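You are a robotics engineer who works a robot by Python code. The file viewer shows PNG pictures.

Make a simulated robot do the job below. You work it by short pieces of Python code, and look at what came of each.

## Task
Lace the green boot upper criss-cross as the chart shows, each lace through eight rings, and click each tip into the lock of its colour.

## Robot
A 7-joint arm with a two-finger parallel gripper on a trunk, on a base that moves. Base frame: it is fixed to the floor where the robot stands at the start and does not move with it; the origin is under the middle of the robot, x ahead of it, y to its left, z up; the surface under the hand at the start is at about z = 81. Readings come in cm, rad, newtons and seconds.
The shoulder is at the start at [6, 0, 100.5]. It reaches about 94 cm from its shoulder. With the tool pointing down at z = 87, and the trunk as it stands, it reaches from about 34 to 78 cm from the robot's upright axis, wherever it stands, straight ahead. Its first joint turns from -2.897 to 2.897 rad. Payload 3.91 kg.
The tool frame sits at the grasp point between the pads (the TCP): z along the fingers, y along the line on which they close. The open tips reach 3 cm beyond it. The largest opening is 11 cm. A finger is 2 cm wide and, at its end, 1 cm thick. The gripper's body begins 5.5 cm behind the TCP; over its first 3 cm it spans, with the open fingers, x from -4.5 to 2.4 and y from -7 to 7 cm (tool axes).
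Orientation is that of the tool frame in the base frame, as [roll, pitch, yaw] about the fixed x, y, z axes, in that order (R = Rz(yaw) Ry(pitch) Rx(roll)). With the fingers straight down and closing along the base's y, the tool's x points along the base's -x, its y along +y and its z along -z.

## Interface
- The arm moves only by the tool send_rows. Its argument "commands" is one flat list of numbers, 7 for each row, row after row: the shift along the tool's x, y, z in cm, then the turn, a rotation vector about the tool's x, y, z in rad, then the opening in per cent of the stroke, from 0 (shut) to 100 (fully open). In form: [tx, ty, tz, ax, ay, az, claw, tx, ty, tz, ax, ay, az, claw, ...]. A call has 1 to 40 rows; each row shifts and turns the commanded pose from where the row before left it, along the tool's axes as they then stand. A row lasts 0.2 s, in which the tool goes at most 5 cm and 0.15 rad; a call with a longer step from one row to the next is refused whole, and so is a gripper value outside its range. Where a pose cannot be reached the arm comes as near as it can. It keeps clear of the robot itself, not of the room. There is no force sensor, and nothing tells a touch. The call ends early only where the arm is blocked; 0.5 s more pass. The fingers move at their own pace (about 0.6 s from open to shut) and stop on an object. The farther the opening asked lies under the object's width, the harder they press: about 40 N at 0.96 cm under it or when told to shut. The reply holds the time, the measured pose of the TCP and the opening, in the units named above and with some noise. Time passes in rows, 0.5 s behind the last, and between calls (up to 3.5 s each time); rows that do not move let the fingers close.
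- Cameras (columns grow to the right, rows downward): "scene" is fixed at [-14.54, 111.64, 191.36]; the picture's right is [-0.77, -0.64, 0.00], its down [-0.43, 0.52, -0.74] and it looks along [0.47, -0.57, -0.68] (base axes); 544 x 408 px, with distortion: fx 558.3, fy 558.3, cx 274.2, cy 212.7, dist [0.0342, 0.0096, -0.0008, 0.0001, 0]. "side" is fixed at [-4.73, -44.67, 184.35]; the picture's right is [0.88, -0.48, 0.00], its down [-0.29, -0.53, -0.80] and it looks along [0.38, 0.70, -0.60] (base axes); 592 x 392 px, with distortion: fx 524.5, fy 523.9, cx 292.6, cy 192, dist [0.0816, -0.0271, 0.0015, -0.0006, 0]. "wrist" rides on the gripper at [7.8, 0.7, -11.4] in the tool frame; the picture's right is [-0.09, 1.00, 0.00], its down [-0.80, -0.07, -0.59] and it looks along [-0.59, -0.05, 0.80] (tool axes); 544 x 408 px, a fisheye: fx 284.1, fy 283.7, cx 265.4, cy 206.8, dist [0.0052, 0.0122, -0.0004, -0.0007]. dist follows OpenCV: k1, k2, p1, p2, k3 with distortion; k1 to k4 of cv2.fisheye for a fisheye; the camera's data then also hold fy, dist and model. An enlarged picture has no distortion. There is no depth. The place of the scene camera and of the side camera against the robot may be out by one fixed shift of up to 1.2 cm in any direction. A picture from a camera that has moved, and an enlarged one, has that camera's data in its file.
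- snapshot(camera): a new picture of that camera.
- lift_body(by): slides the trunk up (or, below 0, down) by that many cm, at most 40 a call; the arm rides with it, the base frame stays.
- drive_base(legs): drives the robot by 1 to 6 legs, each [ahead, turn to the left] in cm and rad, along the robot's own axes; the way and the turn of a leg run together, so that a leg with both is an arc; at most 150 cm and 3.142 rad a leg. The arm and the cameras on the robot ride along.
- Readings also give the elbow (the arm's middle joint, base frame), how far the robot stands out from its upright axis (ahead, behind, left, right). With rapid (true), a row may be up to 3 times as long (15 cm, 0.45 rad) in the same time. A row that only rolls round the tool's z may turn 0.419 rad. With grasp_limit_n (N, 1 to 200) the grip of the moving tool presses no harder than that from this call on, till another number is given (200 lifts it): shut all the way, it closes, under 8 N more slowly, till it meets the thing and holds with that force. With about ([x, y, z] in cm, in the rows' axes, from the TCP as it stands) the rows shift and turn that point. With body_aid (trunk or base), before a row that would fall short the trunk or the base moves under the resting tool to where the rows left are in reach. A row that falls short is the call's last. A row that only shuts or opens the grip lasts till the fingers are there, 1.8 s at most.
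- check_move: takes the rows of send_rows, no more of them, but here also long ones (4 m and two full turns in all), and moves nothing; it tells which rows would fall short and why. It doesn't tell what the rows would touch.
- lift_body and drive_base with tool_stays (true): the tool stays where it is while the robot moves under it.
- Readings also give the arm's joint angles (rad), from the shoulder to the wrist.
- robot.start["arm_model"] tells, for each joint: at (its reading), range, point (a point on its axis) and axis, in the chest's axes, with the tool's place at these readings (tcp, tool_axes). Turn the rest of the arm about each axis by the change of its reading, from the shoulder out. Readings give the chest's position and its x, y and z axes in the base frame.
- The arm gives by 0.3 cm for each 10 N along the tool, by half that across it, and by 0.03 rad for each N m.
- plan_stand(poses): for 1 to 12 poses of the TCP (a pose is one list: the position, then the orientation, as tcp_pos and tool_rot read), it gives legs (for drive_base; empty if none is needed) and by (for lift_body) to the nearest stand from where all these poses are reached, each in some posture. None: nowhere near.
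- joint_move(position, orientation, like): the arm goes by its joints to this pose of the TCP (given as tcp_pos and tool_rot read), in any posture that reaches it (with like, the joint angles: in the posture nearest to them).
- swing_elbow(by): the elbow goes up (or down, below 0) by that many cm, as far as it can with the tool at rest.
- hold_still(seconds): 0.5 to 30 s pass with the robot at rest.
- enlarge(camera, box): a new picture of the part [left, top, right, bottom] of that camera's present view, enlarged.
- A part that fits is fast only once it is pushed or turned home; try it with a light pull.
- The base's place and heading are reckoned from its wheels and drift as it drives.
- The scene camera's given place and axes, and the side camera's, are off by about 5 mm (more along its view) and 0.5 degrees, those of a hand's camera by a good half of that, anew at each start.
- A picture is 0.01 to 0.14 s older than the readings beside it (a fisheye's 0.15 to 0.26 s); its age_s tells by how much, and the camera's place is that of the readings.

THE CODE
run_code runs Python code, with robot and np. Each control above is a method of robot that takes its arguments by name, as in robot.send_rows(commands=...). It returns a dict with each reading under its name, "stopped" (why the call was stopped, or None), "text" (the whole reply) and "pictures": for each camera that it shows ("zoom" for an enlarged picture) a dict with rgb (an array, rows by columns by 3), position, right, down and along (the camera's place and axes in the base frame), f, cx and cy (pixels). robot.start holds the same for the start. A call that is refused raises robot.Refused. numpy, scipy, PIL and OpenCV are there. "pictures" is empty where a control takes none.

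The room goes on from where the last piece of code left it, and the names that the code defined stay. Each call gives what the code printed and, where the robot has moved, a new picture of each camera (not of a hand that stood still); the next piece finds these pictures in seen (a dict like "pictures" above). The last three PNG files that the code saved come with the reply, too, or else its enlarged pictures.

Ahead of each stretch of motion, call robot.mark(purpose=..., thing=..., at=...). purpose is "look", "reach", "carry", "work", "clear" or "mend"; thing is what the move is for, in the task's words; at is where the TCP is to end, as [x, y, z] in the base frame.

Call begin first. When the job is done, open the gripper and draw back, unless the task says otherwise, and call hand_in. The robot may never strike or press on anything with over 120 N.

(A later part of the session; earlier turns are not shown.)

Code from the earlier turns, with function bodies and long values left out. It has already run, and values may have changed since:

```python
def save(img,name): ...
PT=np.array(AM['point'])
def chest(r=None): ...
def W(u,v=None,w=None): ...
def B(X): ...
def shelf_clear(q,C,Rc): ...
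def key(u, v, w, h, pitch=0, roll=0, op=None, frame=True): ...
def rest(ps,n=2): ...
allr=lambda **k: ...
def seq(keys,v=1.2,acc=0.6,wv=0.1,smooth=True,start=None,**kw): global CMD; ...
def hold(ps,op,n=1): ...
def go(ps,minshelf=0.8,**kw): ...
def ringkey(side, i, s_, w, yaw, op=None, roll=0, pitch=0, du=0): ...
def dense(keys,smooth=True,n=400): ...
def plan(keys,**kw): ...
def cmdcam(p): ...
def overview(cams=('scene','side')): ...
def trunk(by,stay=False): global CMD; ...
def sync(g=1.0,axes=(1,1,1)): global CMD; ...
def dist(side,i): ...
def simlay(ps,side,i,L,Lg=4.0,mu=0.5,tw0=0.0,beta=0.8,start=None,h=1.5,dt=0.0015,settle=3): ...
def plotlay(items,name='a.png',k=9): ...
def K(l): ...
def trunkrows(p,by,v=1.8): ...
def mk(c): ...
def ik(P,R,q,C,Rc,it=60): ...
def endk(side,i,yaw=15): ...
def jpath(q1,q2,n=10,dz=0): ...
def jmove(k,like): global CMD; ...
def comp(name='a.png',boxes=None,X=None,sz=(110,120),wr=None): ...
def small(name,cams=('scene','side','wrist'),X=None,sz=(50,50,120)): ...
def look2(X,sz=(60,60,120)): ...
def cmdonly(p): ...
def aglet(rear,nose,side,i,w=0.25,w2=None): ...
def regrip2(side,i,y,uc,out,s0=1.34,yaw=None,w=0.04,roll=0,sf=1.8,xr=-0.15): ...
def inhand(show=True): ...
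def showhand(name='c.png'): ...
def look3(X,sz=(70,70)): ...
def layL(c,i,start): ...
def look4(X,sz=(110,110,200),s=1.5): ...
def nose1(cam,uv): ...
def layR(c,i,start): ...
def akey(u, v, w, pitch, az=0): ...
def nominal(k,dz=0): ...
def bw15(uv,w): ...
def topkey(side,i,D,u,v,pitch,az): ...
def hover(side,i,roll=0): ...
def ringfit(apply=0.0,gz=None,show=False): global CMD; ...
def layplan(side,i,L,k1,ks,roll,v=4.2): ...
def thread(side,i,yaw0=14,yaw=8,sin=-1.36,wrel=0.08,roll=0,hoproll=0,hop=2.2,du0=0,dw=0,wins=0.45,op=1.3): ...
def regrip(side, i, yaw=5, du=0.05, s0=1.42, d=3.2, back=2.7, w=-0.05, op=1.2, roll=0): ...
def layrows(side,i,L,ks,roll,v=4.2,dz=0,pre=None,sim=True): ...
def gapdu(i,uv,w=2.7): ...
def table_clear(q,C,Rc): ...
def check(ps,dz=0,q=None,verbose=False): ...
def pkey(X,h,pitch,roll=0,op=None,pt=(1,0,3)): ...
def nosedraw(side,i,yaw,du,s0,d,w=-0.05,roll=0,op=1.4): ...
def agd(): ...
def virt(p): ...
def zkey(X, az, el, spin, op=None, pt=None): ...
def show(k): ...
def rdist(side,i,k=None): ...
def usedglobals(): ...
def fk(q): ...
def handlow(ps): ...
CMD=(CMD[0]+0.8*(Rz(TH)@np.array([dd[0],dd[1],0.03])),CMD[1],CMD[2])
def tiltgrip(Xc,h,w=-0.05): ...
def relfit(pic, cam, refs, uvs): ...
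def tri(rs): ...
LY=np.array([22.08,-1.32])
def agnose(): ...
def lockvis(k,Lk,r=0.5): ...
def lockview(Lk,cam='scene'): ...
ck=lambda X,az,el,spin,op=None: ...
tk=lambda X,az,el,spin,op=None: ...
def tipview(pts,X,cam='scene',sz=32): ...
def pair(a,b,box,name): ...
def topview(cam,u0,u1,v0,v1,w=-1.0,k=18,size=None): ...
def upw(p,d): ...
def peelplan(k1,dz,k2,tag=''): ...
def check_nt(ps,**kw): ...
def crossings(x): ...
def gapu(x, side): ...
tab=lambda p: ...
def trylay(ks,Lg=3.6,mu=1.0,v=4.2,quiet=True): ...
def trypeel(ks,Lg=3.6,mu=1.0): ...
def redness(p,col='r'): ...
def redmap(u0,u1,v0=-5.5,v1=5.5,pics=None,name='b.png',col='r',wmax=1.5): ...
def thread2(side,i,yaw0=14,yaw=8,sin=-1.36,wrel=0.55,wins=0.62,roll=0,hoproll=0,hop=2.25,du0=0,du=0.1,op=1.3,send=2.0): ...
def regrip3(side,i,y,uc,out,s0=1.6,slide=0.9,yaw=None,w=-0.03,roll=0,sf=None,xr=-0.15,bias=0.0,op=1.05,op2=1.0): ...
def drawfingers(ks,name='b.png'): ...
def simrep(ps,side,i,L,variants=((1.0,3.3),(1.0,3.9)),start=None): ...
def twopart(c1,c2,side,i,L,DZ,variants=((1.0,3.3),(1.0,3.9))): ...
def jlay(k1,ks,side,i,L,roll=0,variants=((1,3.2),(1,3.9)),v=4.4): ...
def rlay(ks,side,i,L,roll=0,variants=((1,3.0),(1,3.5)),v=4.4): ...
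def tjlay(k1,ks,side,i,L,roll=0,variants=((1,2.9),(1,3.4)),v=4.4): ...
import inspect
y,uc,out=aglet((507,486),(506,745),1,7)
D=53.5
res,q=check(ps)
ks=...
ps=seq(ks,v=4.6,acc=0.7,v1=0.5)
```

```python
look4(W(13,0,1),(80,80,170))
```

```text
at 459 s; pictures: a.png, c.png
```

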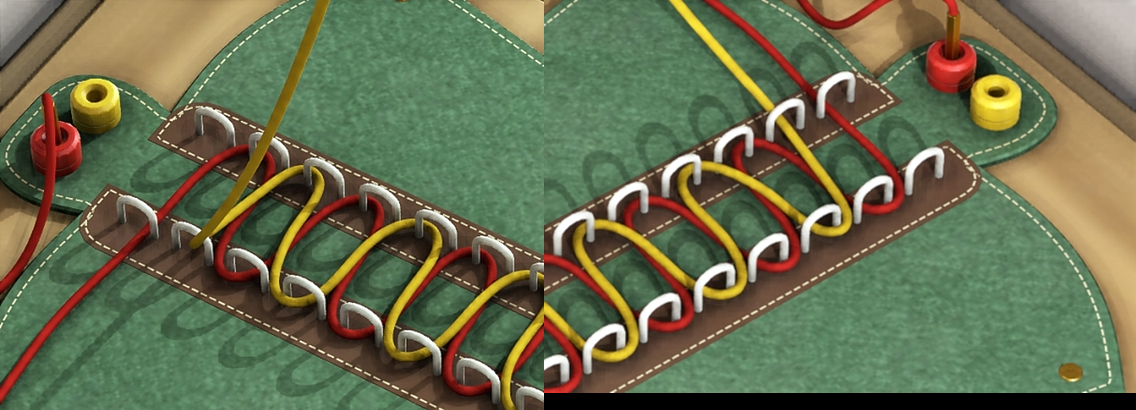

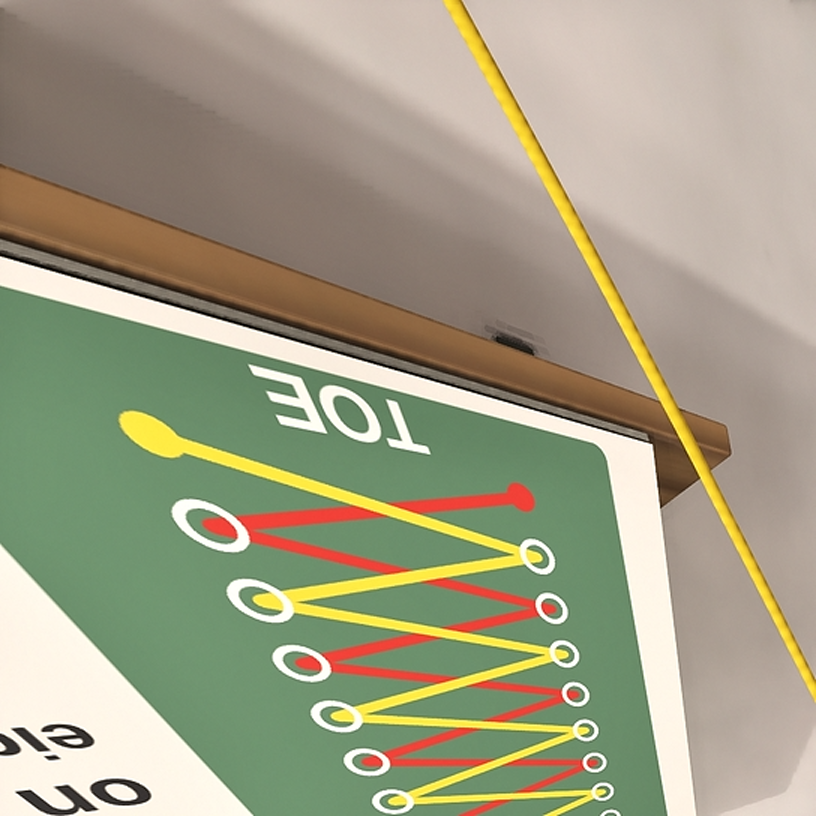

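```python
L=53.5
ks=[akey(-1,21,39,66,38),akey(5.5,24.5,29,48,41),key(11,22,17,14,52),key(15.5,17.5,9,-15,42,6),key(16,13,5.7,-48,28,18),key(15.2,8.8,4.3,-72,8,23)]
ps,rs=rlay(ks,1,7,L,23,variants=((1,2.7),(1,3.3)))
plotlay(rs)
```

```text
rows 27 ikerr 0.00 shelf 3.7 wall 7.0 dq 0.25 lim 0.93 q6min 0.82 q end [-0.04  0.17 -0.12  1.61  0.05  0.97  1.5 ]
   shelf [12.4, 8.8, 6.1, 4.6, 4.1, 5.6, 7.4, 8.0, 7.2, 7.2, 7.4, 6.8, 6.0, 5.2, 4.6, 4.2, 3.9, 3.7, 3.7, 3.8, 4.0, 4.1]
   cross 0 tw 1.59 gap [15.84  2.6   2.03] ext u 2..17 v -0..23
   cross 0 tw 1.74 gap [15.85  2.6   2.19] ext u 2..17 v -0..23
at 459 s; pictures: a.png
```

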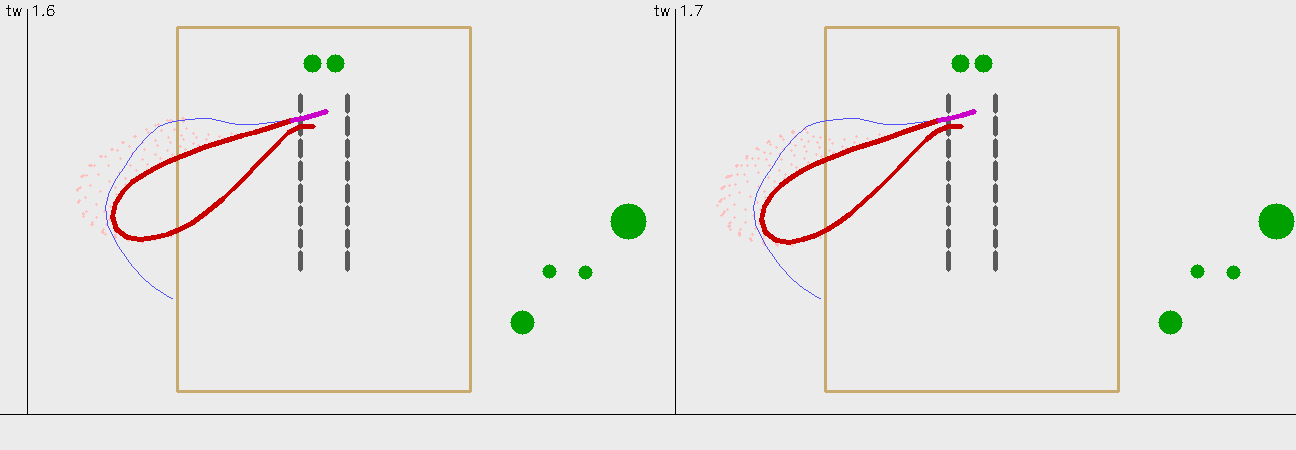

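```python
ks=[akey(-1,21,39,66,38),akey(5.5,24.5,29,48,41),key(11.3,22,17,14,52),key(16,17.5,9,-15,42,6),key(17,13,5.7,-48,28,18),key(15.9,8.8,4.3,-72,8,23)]
ps,rs=rlay(ks,1,7,L,23,variants=((1,3.0),))
robot.mark(purpose='carry',thing='yellow lace tip to ring 8 (right)',at=[float(x) for x in ps[-1][0]])
go(rest(ps,1))
look4(W(16,2,1),(80,80,170))
```

```text
rows 26 ikerr 0.00 shelf 3.2 wall 7.0 dq 0.25 lim 0.92 q6min 0.83 q end [-0.04  0.17 -0.11  1.61  0.05  0.97  1.5 ]
   shelf [15.1, 11.6, 7.8, 5.6, 4.1, 4.3, 6.2, 7.9, 7.2, 7.0, 7.2, 6.4, 5.5, 4.5, 3.9, 3.6, 3.3, 3.2, 3.4, 3.7, 3.9, 4.1]
   cross 0 tw -1.78 gap [15.74  2.6   2.09] ext u 3..17 v -0..24
rows 27 ikerr 0.00 shelf 3.2 wall 7.0 dq 0.25 lim 0.92 q6min 0.83 q end [-0.04  0.17 -0.11  1.61  0.05  0.97  1.5 ]
t 464.4 stop None tipB [16.05  1.12  2.64] err [-0.23 -0.02  0.04] rd [-0.03 -0.12  0.06] rot err [0.002, -0.004, -0.002] w 0.45 q [-0.1   0.17 -0.18  1.61  0.06  0.97  1.49] chest z 72.05 shelf [3.9 6.9]
at 464 s; pictures: scene, wrist, side, a.png, c.png
```

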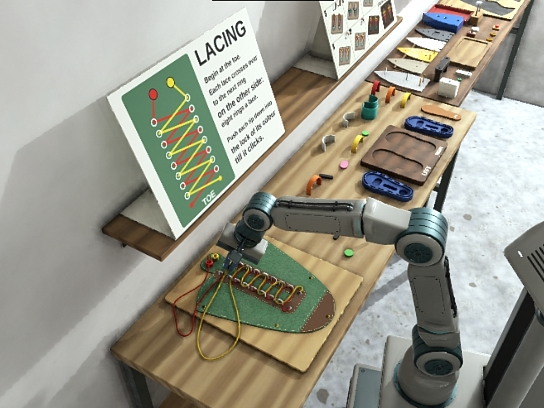

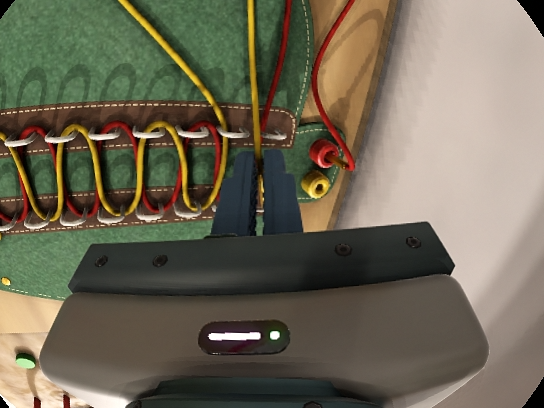

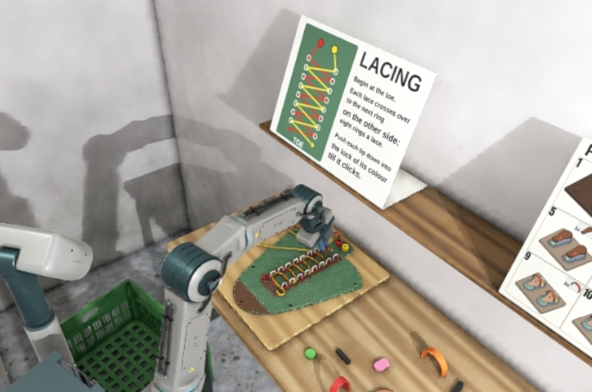

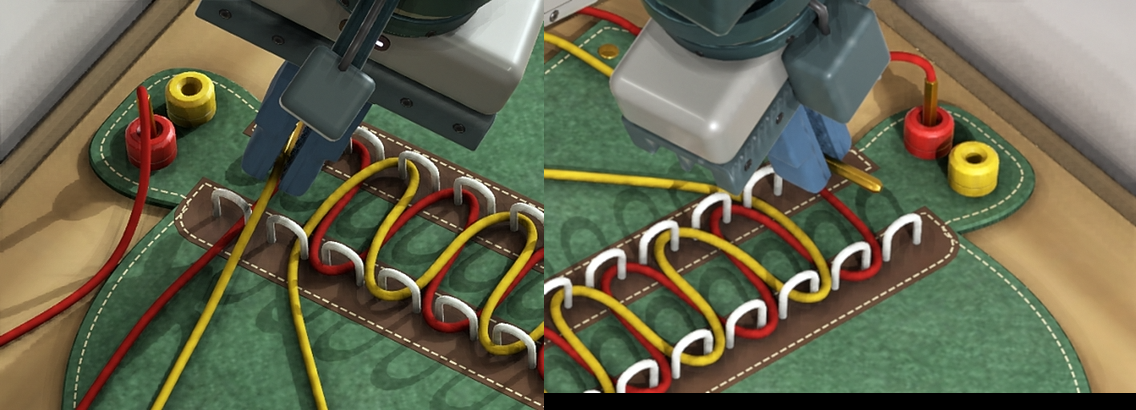

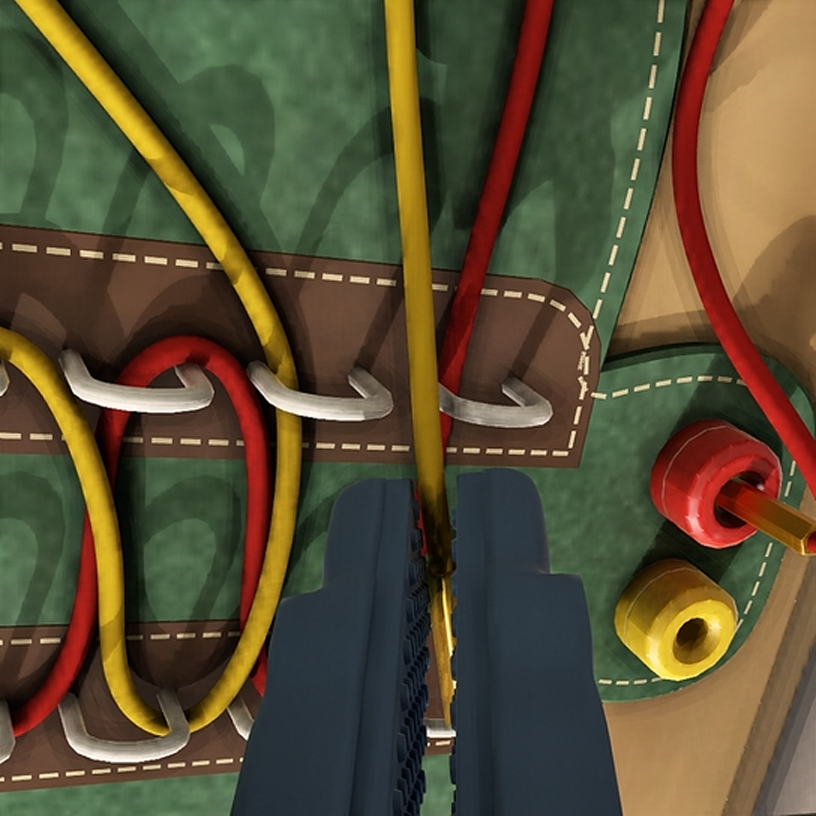

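```python
du0=gapdu(8,(425,405),w=2.5)
print(nose1('side',(879,188)))
d=ringfit(apply=0.8)
ps=thread2(-1,8,yaw0=14,yaw=7,sin=-1.35,wrel=0.66,wins=0.7,du=0.1,du0=du0,send=1.6,roll=11,hoproll=21)
res,q=check(ps); print(res[:,1].round(1))
look4(W(16,2,1),(80,80,170))
```

```text
lace at [13.67  1.15  2.5 ] du0 2.27
tool [-2.85  0.    2.84] boot [17.02 -1.61  2.75]
[-2.85  0.    2.84]
hand offset [-0.06  0.07  0.05] score 0.71 n 143 readings [-0.13 -0.07  0.05]
rows 16 ikerr 0.00 shelf 2.5 wall 4.3 dq 0.11 lim 0.79 q6min 1.02 q end [-0.07  0.2  -0.25  1.56  0.03  1.02  1.62]
[3.2 2.5 2.8 3.  3.  3.  3.  3.  3.1 3.  2.6 2.5 2.6 2.7 2.7 2.7]
at 464 s; pictures: a.png, c.png
```

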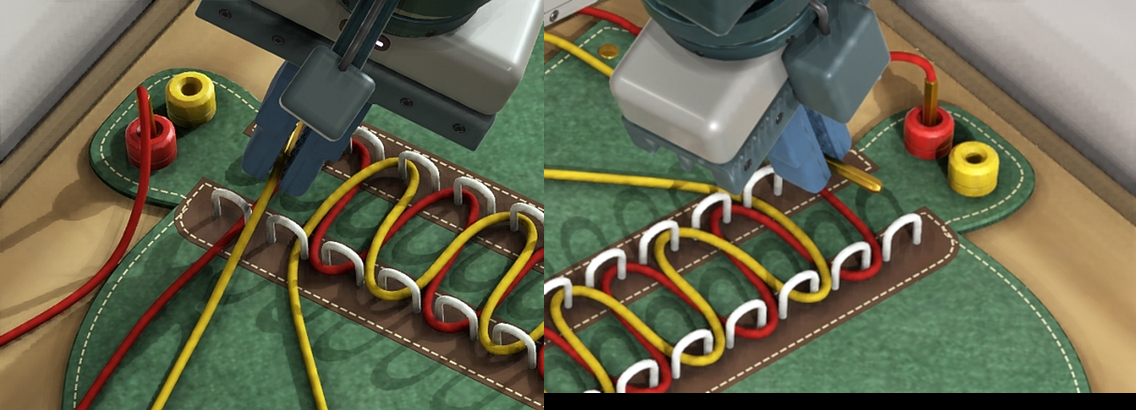

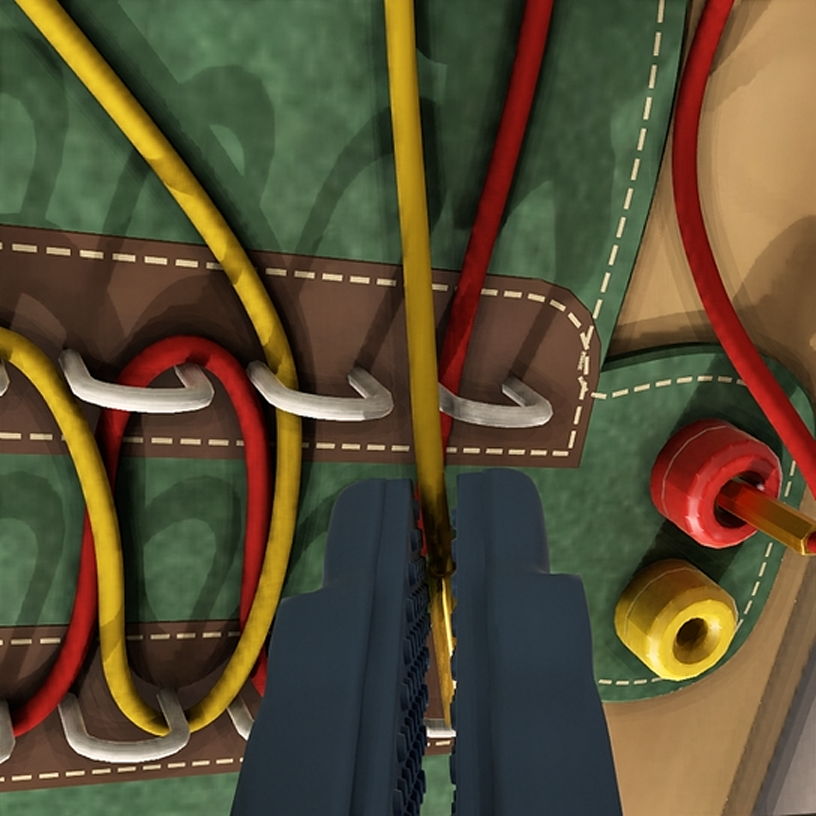

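```python
du0=gapdu(8,(425,405),w=2.5)
print(bw15((425,405),2.2), bw15((452,400),0.2), bw15((390,405),1.5),bw15((550,410),1.5))
```

```text
lace at [15.75  3.02  2.5 ] du0 0.18
[15.89  2.93  2.2 ] [17.22  2.41  0.2 ] [15.69  2.69  1.5 ] [18.16  2.73  1.5 ]
at 464 s; pictures: none, as the robot has not moved
```

```python
ps=thread2(-1,8,yaw0=14,yaw=7,sin=-1.35,wrel=0.66,wins=0.7,du=0.1,du0=0.1,send=1.6,roll=11,hoproll=21)
robot.mark(purpose='work',thing='thread yellow lace tip through ring 8 (right)',at=[float(x) for x in ps[-1][0]])
go(ps)
look4(W(17.3,-2,1),(70,70,160),s=2)
```

```text
rows 16 ikerr 0.00 shelf 2.5 wall 4.3 dq 0.11 lim 0.79 q6min 1.02 q end [-0.07  0.2  -0.25  1.56  0.03  1.02  1.62]
t 467.9 stop None tipB [17.65 -4.18  2.69] err [-0.03  0.01 -0.04] rd [ 0.12 -0.09  0.01] rot err [-0.002, 0.002, 0.001] w 1.21 q [-0.07  0.2  -0.25  1.55  0.04  1.02  1.62] chest z 72.05 shelf [2.6 5.9]
at 468 s; pictures: scene, wrist, side, a.png, c.png
```

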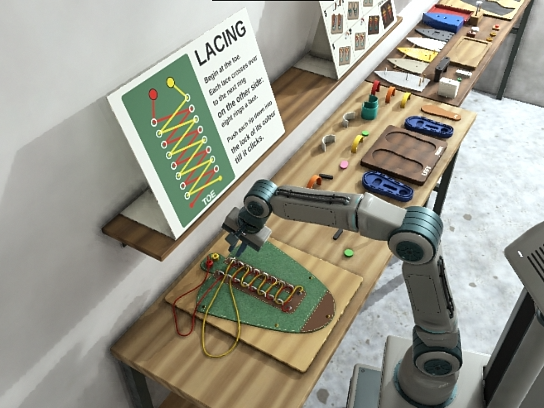

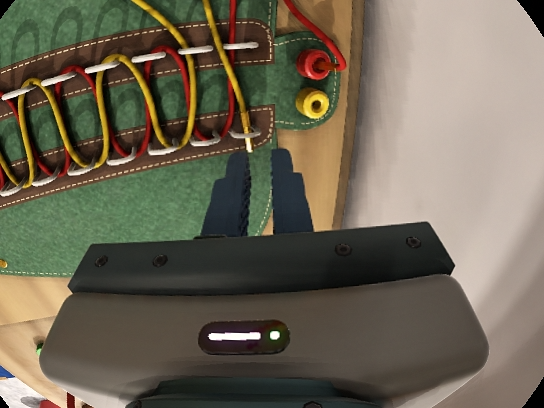

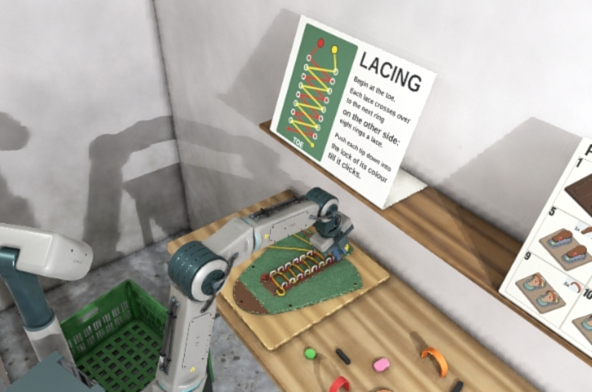

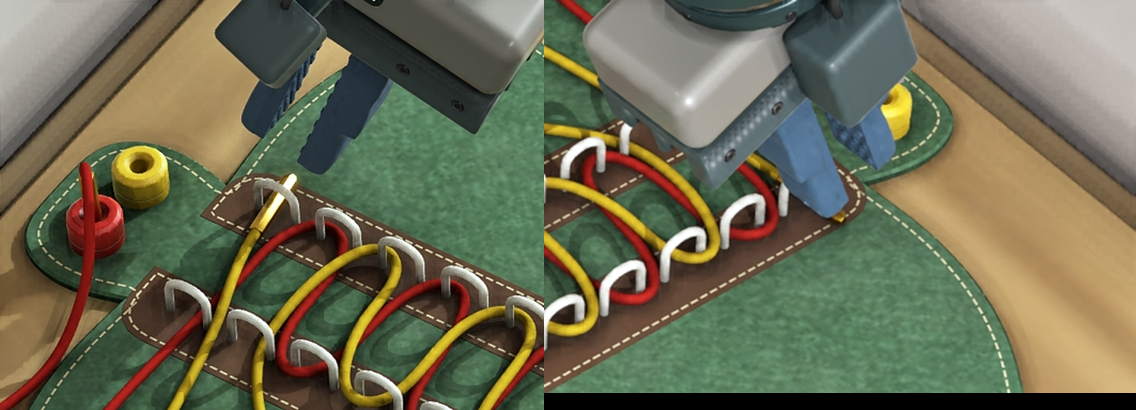

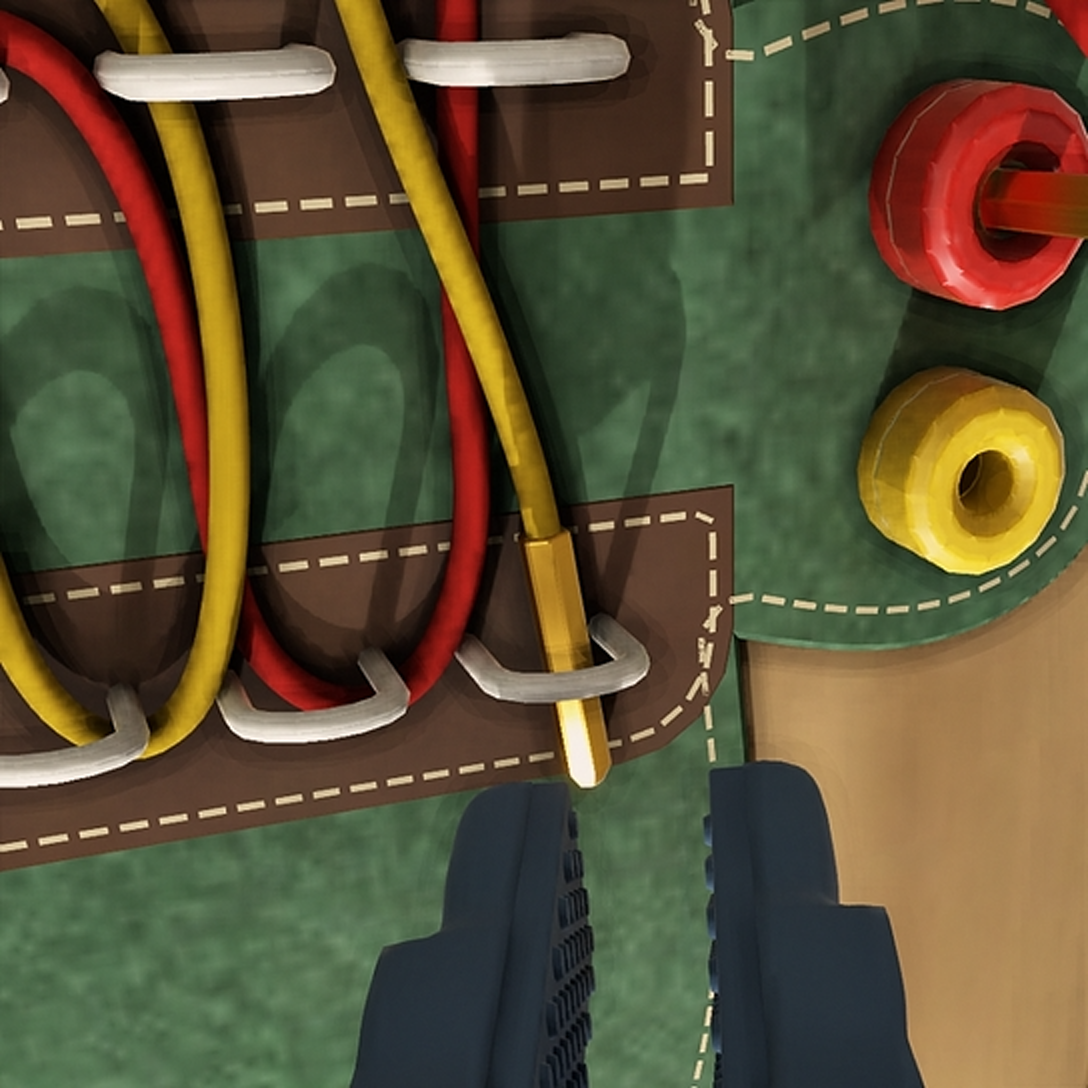

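```python
d=ringfit(apply=0.8)
y,uc,out=aglet((547,536),(587,785),-1,8)
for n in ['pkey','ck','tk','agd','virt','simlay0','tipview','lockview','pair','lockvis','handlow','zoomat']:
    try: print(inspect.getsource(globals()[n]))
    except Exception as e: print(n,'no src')
```

```text
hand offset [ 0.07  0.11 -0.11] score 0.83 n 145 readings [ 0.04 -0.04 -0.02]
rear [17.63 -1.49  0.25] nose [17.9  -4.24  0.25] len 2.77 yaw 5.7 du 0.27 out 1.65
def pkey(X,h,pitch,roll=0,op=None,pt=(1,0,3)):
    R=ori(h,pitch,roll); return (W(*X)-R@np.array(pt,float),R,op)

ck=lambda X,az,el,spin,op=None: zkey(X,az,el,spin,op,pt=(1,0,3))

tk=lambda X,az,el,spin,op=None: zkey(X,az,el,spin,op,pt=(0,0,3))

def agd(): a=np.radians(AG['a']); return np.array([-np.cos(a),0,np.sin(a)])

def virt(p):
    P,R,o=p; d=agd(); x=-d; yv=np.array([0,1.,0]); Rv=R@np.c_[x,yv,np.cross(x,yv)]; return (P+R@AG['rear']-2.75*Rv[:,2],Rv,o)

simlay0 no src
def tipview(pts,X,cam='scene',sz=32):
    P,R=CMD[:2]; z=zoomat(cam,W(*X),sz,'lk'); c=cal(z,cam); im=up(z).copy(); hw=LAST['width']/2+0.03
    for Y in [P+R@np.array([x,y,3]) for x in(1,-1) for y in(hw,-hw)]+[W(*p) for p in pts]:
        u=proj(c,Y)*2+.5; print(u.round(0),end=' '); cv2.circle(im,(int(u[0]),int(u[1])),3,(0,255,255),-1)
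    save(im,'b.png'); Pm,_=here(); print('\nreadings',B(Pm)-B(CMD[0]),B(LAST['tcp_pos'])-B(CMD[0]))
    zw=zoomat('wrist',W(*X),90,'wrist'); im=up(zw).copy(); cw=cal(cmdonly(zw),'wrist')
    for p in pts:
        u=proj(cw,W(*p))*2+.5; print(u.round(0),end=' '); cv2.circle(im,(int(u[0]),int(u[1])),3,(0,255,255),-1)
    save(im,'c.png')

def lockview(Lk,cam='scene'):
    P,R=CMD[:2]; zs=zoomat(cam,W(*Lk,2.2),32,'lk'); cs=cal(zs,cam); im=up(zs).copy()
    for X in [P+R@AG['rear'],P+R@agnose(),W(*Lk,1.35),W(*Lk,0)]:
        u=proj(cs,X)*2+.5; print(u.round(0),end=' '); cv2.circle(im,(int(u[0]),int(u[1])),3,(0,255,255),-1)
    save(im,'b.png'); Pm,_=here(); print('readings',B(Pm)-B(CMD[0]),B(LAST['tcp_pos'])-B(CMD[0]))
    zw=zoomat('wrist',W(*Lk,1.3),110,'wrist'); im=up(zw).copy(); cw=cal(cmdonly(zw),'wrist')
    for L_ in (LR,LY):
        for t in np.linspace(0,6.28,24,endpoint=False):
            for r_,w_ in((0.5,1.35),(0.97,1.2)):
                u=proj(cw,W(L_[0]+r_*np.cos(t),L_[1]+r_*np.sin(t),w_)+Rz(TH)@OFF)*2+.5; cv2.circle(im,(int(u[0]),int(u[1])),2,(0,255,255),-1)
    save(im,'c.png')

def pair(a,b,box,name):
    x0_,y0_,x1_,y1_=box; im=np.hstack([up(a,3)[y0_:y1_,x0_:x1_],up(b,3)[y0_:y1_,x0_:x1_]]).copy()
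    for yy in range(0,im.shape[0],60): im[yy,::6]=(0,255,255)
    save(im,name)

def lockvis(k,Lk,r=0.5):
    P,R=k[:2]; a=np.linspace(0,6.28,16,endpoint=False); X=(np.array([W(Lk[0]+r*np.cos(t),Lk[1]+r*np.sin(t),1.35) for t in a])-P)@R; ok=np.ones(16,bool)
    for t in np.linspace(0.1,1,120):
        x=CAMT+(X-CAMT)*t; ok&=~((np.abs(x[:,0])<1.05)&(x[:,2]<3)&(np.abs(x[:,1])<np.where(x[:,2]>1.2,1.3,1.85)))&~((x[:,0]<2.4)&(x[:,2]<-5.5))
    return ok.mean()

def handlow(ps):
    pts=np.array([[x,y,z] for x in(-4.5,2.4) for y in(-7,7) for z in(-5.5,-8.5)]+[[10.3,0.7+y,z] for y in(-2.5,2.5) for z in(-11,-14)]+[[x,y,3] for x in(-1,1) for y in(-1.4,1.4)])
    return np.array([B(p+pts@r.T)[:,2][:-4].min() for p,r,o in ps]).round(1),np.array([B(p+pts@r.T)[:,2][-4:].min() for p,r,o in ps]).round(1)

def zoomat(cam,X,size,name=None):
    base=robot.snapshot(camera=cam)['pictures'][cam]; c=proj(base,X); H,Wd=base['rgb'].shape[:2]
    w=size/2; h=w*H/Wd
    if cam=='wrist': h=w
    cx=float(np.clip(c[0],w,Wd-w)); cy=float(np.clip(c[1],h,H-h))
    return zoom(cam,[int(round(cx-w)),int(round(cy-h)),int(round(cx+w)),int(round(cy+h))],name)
at 468 s; pictures: 1099_zoom.png
```

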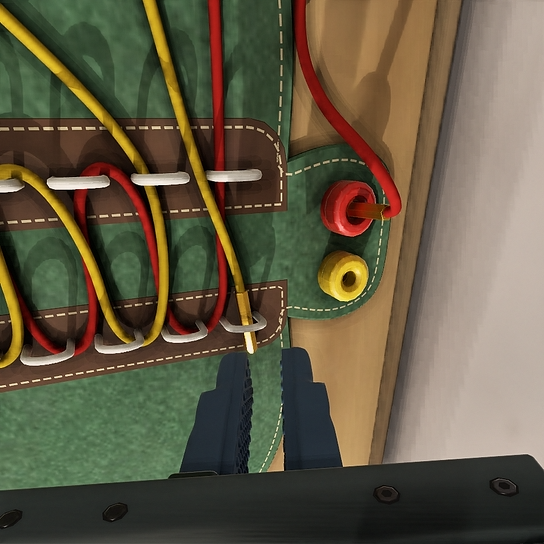

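```python
print('shoulder',B(chest()[0]+chest()[1]@PT[1]))
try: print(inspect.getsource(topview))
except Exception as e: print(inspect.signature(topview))
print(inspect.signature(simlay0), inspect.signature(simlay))
ps1=nosedraw(-1,8,yaw=5,du=0.27,s0=1.45,d=3.45,roll=14)
res,q=check(ps1); print(res[:,1].round(1))
keep=CMD; CMD=ps1[-1]
h=-85; dv=np.array([np.cos(np.radians(h)),np.sin(np.radians(h))]); Xc=np.array([17.465+0.27,-2.595])+dv*(2.33+0.45)
ps2=tiltgrip(Xc,h); res,q2=check(ps2,q=q); print(res[:,1].round(1)); CMD=keep
pull=[zkey((18.4,-12,1.5),-84,44,0),zkey((18.5,-27,6.5),-68,35,0),zkey((17.5,-48,16),-53,24,0)]
ps3=seq(pull,v=4,acc=0.7,start=ps2[-1]); res,q3=check(ps3,q=q2); print(res[:,1].round(1),handlow(ps3), rdist(-1,8,ps3[-1]))
ret=[zkey((19.5,-41,15),-50,27,-35),zkey((22.3,-26,10),-48,33,-80),zkey((22.4,-13,6.5),-46,40,-128),zkey((21,-5.8,3.6),-45,44,-166),zkey((20.3,-2.9,2.6),-45,45,-180)]
ps4=seq(ret,v=4,acc=0.7,wv=0.14,start=ps3[-1]); res,q4=check(ps4,q=q3); print(res[:,1].round(1),res[:,2].round(1),handlow(ps4))
```

```text
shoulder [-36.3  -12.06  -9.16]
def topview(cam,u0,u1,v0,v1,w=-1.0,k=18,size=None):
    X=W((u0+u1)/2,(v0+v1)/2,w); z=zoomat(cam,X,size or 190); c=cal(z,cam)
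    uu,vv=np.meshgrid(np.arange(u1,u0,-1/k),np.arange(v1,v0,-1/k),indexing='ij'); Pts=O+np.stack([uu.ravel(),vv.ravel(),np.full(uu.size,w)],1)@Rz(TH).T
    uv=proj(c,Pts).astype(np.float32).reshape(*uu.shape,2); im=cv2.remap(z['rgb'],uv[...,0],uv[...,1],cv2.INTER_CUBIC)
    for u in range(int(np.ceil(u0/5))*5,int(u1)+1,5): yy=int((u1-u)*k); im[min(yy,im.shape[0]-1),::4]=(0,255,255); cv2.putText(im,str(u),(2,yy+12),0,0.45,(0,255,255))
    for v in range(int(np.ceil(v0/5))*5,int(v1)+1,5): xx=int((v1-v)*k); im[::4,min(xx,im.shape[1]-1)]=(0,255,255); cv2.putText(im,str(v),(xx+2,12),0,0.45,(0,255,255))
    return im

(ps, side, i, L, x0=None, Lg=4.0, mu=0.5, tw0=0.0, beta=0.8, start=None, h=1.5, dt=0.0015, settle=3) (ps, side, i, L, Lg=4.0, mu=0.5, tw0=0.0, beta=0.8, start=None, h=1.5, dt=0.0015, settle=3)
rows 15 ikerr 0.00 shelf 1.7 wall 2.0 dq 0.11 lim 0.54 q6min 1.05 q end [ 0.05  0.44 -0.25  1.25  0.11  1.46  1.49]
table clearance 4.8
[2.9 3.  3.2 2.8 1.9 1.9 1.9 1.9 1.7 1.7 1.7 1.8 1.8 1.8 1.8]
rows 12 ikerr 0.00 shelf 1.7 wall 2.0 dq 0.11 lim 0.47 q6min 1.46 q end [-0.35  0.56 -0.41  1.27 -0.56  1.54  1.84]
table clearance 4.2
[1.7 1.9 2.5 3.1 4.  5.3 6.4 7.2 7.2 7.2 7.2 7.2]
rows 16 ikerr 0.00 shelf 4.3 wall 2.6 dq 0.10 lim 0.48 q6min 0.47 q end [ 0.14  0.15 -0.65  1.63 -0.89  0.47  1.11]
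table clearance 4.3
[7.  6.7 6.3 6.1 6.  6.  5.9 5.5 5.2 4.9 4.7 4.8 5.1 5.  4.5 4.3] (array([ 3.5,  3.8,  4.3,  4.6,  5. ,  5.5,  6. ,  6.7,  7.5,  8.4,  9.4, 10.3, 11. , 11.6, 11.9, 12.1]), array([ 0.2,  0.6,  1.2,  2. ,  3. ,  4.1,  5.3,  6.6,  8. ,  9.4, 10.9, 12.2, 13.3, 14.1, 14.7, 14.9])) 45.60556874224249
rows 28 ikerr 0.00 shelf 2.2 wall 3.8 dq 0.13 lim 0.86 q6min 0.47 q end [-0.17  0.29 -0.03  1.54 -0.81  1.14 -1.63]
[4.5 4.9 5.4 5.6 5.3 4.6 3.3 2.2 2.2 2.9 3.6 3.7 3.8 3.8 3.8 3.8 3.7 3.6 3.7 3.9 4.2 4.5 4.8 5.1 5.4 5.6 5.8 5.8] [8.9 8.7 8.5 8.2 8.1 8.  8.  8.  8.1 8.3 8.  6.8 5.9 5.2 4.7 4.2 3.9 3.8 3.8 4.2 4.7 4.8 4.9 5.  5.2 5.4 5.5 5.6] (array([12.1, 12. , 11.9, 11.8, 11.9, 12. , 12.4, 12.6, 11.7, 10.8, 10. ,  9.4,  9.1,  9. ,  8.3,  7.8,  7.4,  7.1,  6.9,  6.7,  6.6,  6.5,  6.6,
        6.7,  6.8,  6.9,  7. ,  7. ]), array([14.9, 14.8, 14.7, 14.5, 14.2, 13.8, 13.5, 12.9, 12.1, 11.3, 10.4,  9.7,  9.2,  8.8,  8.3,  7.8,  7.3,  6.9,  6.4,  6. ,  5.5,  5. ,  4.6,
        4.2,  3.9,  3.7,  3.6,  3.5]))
at 468 s; pictures: none, as the robot has not moved
```

```python
save(topview('side',-5,28,-65,5,w=-1.2,k=14,size=260),'b.png')
pv=[virt(p) for p in ps4]
rs=[]
for Lg in (2.7,3.3):
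    try:
        r=simlay(pv,-1,8,46.3,Lg=Lg,mu=1.0,start=virt(ps3[-1]),dt=0.002); rs.append(r)
        lows=np.vstack([s[s[:,2]<4.5] for s in r[1]]); print('min v at low',lows[:,1].min(),'cross',crossings(r[0]),'ext',r[0].min(0),r[0].max(0))
    except Exception as e: print(e)
plotlay(rs)
```

```text
min v at low -36.64696960860448 cross 0 ext [ 16.28 -24.22   0.18] [20.42 -1.11  5.4 ]
min v at low -36.62970457811073 cross 0 ext [ 15.73 -24.01   0.18] [20.47 -1.11  5.4 ]
at 468 s; pictures: b.png, a.png
```

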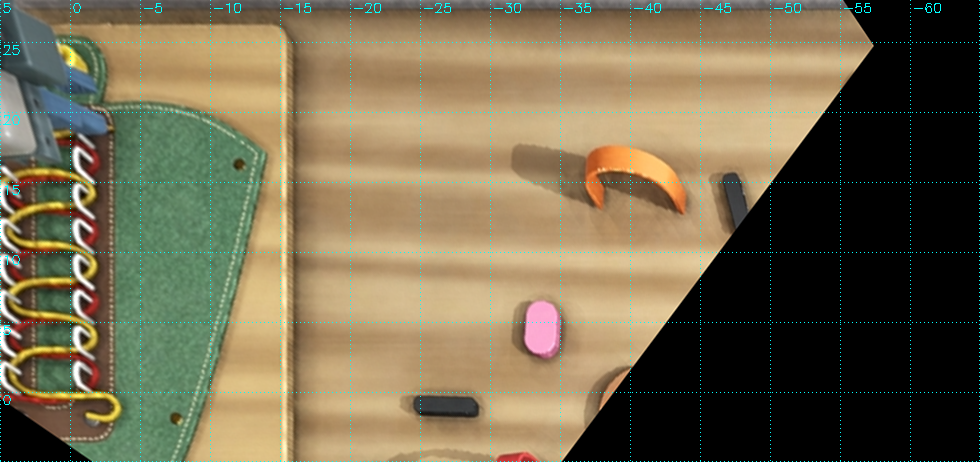

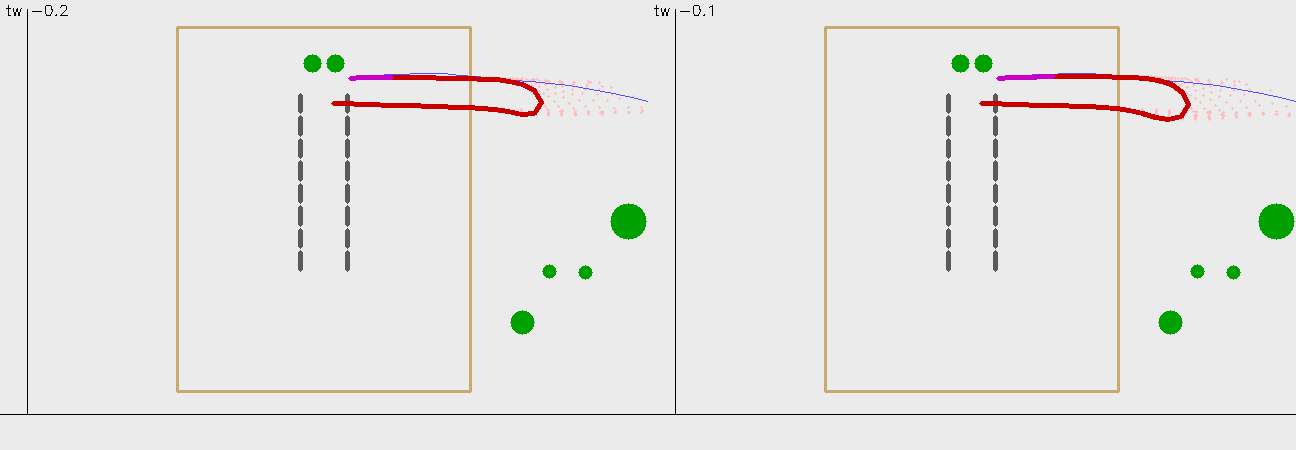

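```python
def tryplan(pull,ret,start,q0,sim=True):
    ps3=seq(pull,v=4,acc=0.7,start=start); res,q3=check(ps3,q=q0); print(' shelf',res[:,1].round(1).tolist(),'wall',res[:,2].min().round(1),'rd %.1f'%rdist(-1,8,ps3[-1]))
    ps4=seq(ret,v=4,acc=0.7,wv=0.14,start=ps3[-1]); res,q4=check(ps4,q=q3); print(' shelf',res[:,1].round(1).tolist(),'wall',res[:,2].min().round(1))
    rs=[]
    if sim:
        for Lg in (2.7,3.3):
            r=simlay([virt(p) for p in ps4],-1,8,46.3,Lg=Lg,mu=1.0,start=virt(ps3[-1]),dt=0.002); rs.append(r)
            lows=np.vstack([s[s[:,2]<5] for s in r[1]]); dd=np.hypot(np.maximum(lows[:,0]-17.3,0),np.maximum(lows[:,1]+37.5,0)); print('  min v low %.1f arch dist %.1f'%(lows[:,1].min(),dd.min()),'cross',crossings(r[0]))
    return rs
pull=[zkey((18.6,-12,1.5),-84,44,0),zkey((19.8,-27,7),-66,33,0),zkey((21,-47.6,18.5),-50,16,0)]
ret=[zkey((22,-40,18.5),-48,18,-35),zkey((23,-26,13.5),-47,26,-80),zkey((22.8,-13,7.5),-46,38,-128),zkey((21.2,-5.8,3.8),-45,44,-166),zkey((20.3,-2.9,2.6),-45,45,-180)]
rs=tryplan(pull,ret,ps2[-1],q2); plotlay(rs)
```

```text
rows 16 ikerr 0.00 shelf 3.8 wall 2.4 dq 0.11 lim 0.48 q6min 0.37 q end [ 0.11  0.2  -0.68  1.6  -1.15  0.37  1.36]
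table clearance 4.3
 shelf [7.0, 6.7, 6.3, 6.1, 6.0, 6.0, 6.1, 5.5, 5.1, 5.0, 5.0, 4.7, 4.5, 4.4, 4.0, 3.8] wall 2.4 rd 46.2
rows 28 ikerr 0.00 shelf 0.0 wall 3.6 dq 0.14 lim 0.87 q6min 0.37 q end [-0.19  0.29 -0.06  1.54 -0.8   1.14 -1.63]
 shelf [4.0, 4.3, 4.2, 3.8, 3.1, 2.4, 1.9, 0.7, 0.0, 0.7, 1.5, 2.5, 3.4, 3.5, 3.6, 3.6, 3.5, 3.4, 3.4, 3.7, 4.0, 4.3, 4.6, 4.8, 5.2, 5.5, 5.7, 5.8] wall 3.6
  min v low -34.0 arch dist 3.9 cross 0
  min v low -33.9 arch dist 3.8 cross 1
at 468 s; pictures: a.png
```

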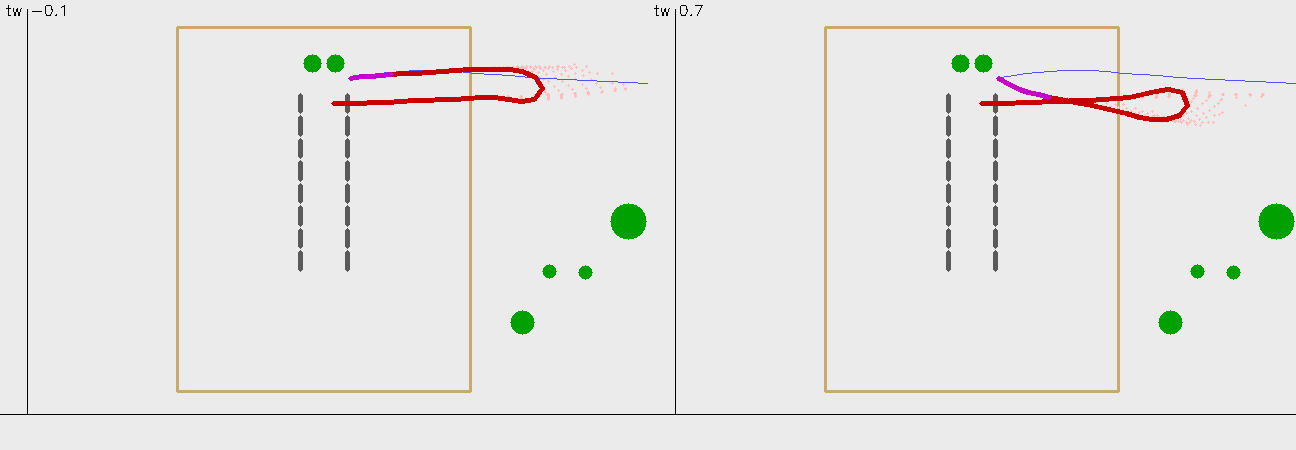

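```python
allr=[]
for pull,ret in [
 ([zkey((18.6,-12,1.5),-84,44,0),zkey((19.8,-27,6.5),-66,34,0),zkey((21,-48.2,16.8),-50,20,0)],
  [zkey((22.3,-40,16),-48,20,-32),zkey((23.2,-26,11.3),-47,28,-80),zkey((22.8,-13,6.8),-46,39,-128),zkey((21.2,-5.8,3.7),-45,44,-166),zkey((20.3,-2.9,2.6),-45,45,-180)]),
 ([zkey((18.6,-12,1.5),-84,44,0),zkey((20,-27,6.5),-66,34,0),zkey((21.8,-48.2,16.8),-50,20,0)],
  [zkey((23,-38,16),-49,20,-28),zkey((23.5,-25,11),-48,28,-75),zkey((22.8,-13,6.8),-46,39,-128),zkey((21.2,-5.8,3.7),-45,44,-166),zkey((20.3,-2.9,2.6),-45,45,-180)])]:
    allr+=tryplan(pull,ret,ps2[-1],q2)
plotlay(allr)
```

```text
rows 16 ikerr 0.00 shelf 4.2 wall 2.4 dq 0.11 lim 0.48 q6min 0.38 q end [ 0.18  0.22 -0.62  1.58 -0.95  0.38  1.17]
table clearance 4.3
 shelf [7.0, 6.7, 6.3, 6.1, 6.1, 6.1, 6.2, 5.7, 5.2, 5.1, 4.7, 4.4, 4.2, 4.2, 4.2, 4.3] wall 2.4 rd 46.1
rows 28 ikerr 0.00 shelf 2.1 wall 3.5 dq 0.14 lim 0.87 q6min 0.38 q end [-0.18  0.29 -0.04  1.54 -0.81  1.14 -1.63]
 shelf [4.2, 4.2, 4.1, 4.1, 4.2, 3.3, 2.5, 2.1, 2.4, 2.9, 3.6, 4.3, 4.4, 4.4, 4.2, 4.1, 3.9, 3.7, 3.6, 3.9, 4.1, 4.4, 4.7, 4.9, 5.3, 5.6, 5.7, 5.8] wall 3.5
  min v low -36.1 arch dist 2.4 cross 0
  min v low -36.1 arch dist 2.0 cross 1
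rows 16 ikerr 0.00 shelf 3.6 wall 2.4 dq 0.11 lim 0.48 q6min 0.38 q end [ 0.2   0.24 -0.61  1.55 -0.93  0.38  1.15]
table clearance 4.3
 shelf [7.0, 6.7, 6.3, 6.1, 6.0, 6.0, 6.1, 5.7, 5.1, 4.9, 4.5, 4.1, 3.8, 3.7, 3.6, 3.6] wall 2.4 rd 46.2
rows 28 ikerr 0.00 shelf 2.4 wall 3.5 dq 0.14 lim 0.87 q6min 0.39 q end [-0.18  0.29 -0.05  1.54 -0.81  1.14 -1.63]
 shelf [3.6, 3.5, 3.4, 3.4, 3.6, 2.8, 2.4, 2.5, 3.0, 3.6, 4.3, 4.5, 4.5, 4.5, 4.3, 4.1, 3.9, 3.7, 3.6, 3.9, 4.1, 4.4, 4.7, 4.9, 5.3, 5.5, 5.7, 5.8] wall 3.5
  min v low -35.8 arch dist 3.2 cross 0
  min v low -35.9 arch dist 2.8 cross 1
at 468 s; pictures: a.png
```

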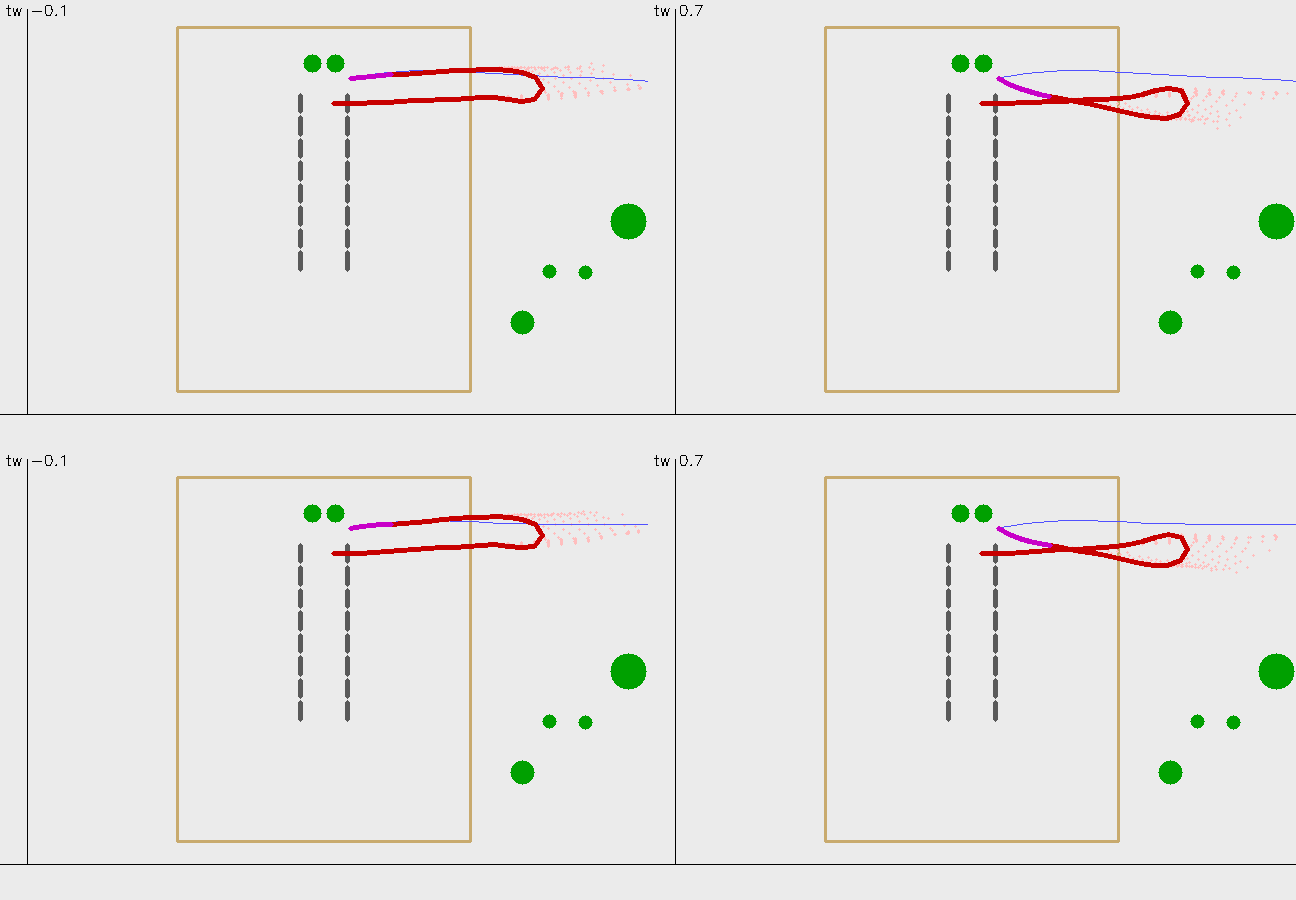

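```python
red=np.array([[22.1,1.27,w] for w in np.arange(0.5,3.3,0.25)]+[[22.1,1.4,3.6],[22.1,1.9,4.0],[22,2.6,4.1],[21.8,3.5,3.8],[21.5,4.5,3.1],[21,6,1.9]])
def fclear(k,op,pts=red,r=0.23):
    X=(np.array([W(*p) for p in pts])-k[0])@k[1]; best=99
    for lo,hi in (((-1,-op/2-1.05,1.2),(1,op/2+1.05,3)),((-1.1,-op/2-1.7,-5.5),(1.1,op/2+1.7,1.4)),((-4.5,-7,-9),(2.4,7,-5.5))):
        d=np.maximum(np.maximum(np.array(lo)-X,X-np.array(hi)),0); best=min(best,np.linalg.norm(d,axis=1).min()-r)
    return best
print('side cam',B(np.array([-4.73,-44.67,184.35])),'scene',B(np.array([-14.54,111.64,191.36])))
for az in (-45,-30,-20,-10,0,10,20,30,45):
    k=zkey((*LY,0.42),az,45,-180); q_=nominal(k)
    C,Rc=chest()
    print(az,'clear shut %.2f open %.2f'%(fclear(k,0.45),fclear(k,1.0)),'q',q_,'shelf',None if q_ is None else np.round(shelf_clear(q_,C,Rc),1),'vis hover',lockvis(zkey((*LY,1.8),az,45,-180),LY))
```

```text
side cam [-55.57 -79.62 103.13] scene [-45.21  76.65 110.14]
-45 clear shut -0.23 open -0.23 q [-0.16  0.36  0.    1.5  -0.83  1.14 -1.59] shelf [7.3 3.8] vis hover 0.0
-30 clear shut 0.13 open -0.08 q [-0.12  0.26  0.    1.65 -0.82  0.89 -1.78] shelf [8.2 6.1] vis hover 0.0
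-20 clear shut 0.43 open 0.17 q [-0.08  0.2   0.    1.72 -0.77  0.73 -1.95] shelf [8.7 7.3] vis hover 0.0
-10 clear shut 0.67 open 0.45 q [-0.02  0.16  0.    1.78 -0.66  0.58 -2.21] shelf [8.7 7.6] vis hover 0.0
0 clear shut 0.96 open 0.80 q [ 0.04  0.13  0.    1.82 -0.41  0.46 -2.58] shelf [8.7 7.8] vis hover 0.0
10 clear shut 1.06 open 0.79 q None shelf None vis hover 0.0
20 clear shut 1.09 open 0.86 q [0.18 0.13 0.   1.82 0.39 0.45 2.62] shelf [8.7 6.8] vis hover 0.0
30 clear shut 1.20 open 1.03 q [0.25 0.16 0.   1.78 0.64 0.57 2.23] shelf [8.1 6.1] vis hover 0.0
45 clear shut 1.45 open 1.38 q [0.33 0.22 0.   1.7  0.8  0.8  1.88] shelf [7.2 3.8] vis hover 0.0
at 468 s; pictures: none, as the robot has not moved
```

```python
pull=[zkey((18.6,-12,1.5),-84,44,0),zkey((20,-27,6.5),-66,34,0),zkey((21.8,-48.2,16.8),-50,20,0)]
ret=[zkey((23,-38,16),-47,20,-28),zkey((23.5,-25,11),-40,28,-75),zkey((23,-13,6.8),-26,39,-128),zkey((22.2,-6.6,3.7),-12,44,-166),zkey((21.8,-3.7,2.6),-7,45,-180)]
rs=tryplan(pull,ret,ps2[-1],q2); plotlay(rs)
print(lockvis(ret[-1],LY), fclear(zkey((*LY,0.42),-7,45,-180),1.0))
```

```text
rows 16 ikerr 0.00 shelf 3.6 wall 2.4 dq 0.11 lim 0.48 q6min 0.38 q end [ 0.2   0.24 -0.61  1.55 -0.93  0.38  1.15]
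table clearance 4.3
 shelf [7.0, 6.7, 6.3, 6.1, 6.0, 6.0, 6.1, 5.7, 5.1, 4.9, 4.5, 4.1, 3.8, 3.7, 3.6, 3.6] wall 2.4 rd 46.2
rows 31 ikerr 0.00 shelf 2.6 wall 5.0 dq 0.17 lim 0.55 q6min 0.39 q end [-0.    0.11 -0.06  1.78 -0.49  0.56 -2.45]
 shelf [3.6, 3.6, 3.6, 3.7, 3.8, 3.1, 2.6, 2.6, 3.0, 3.5, 4.1, 4.7, 5.4, 6.1, 6.3, 6.3, 6.2, 6.0, 5.8, 5.5, 5.7, 5.5, 5.4, 5.3, 5.4, 5.6, 5.8, 6.1, 6.3, 6.5, 6.5] wall 5.0
  min v low -35.8 arch dist 3.1 cross 0
  min v low -35.9 arch dist 2.7 cross 1
0.1875 0.5469588701861656
at 468 s; pictures: a.png
```

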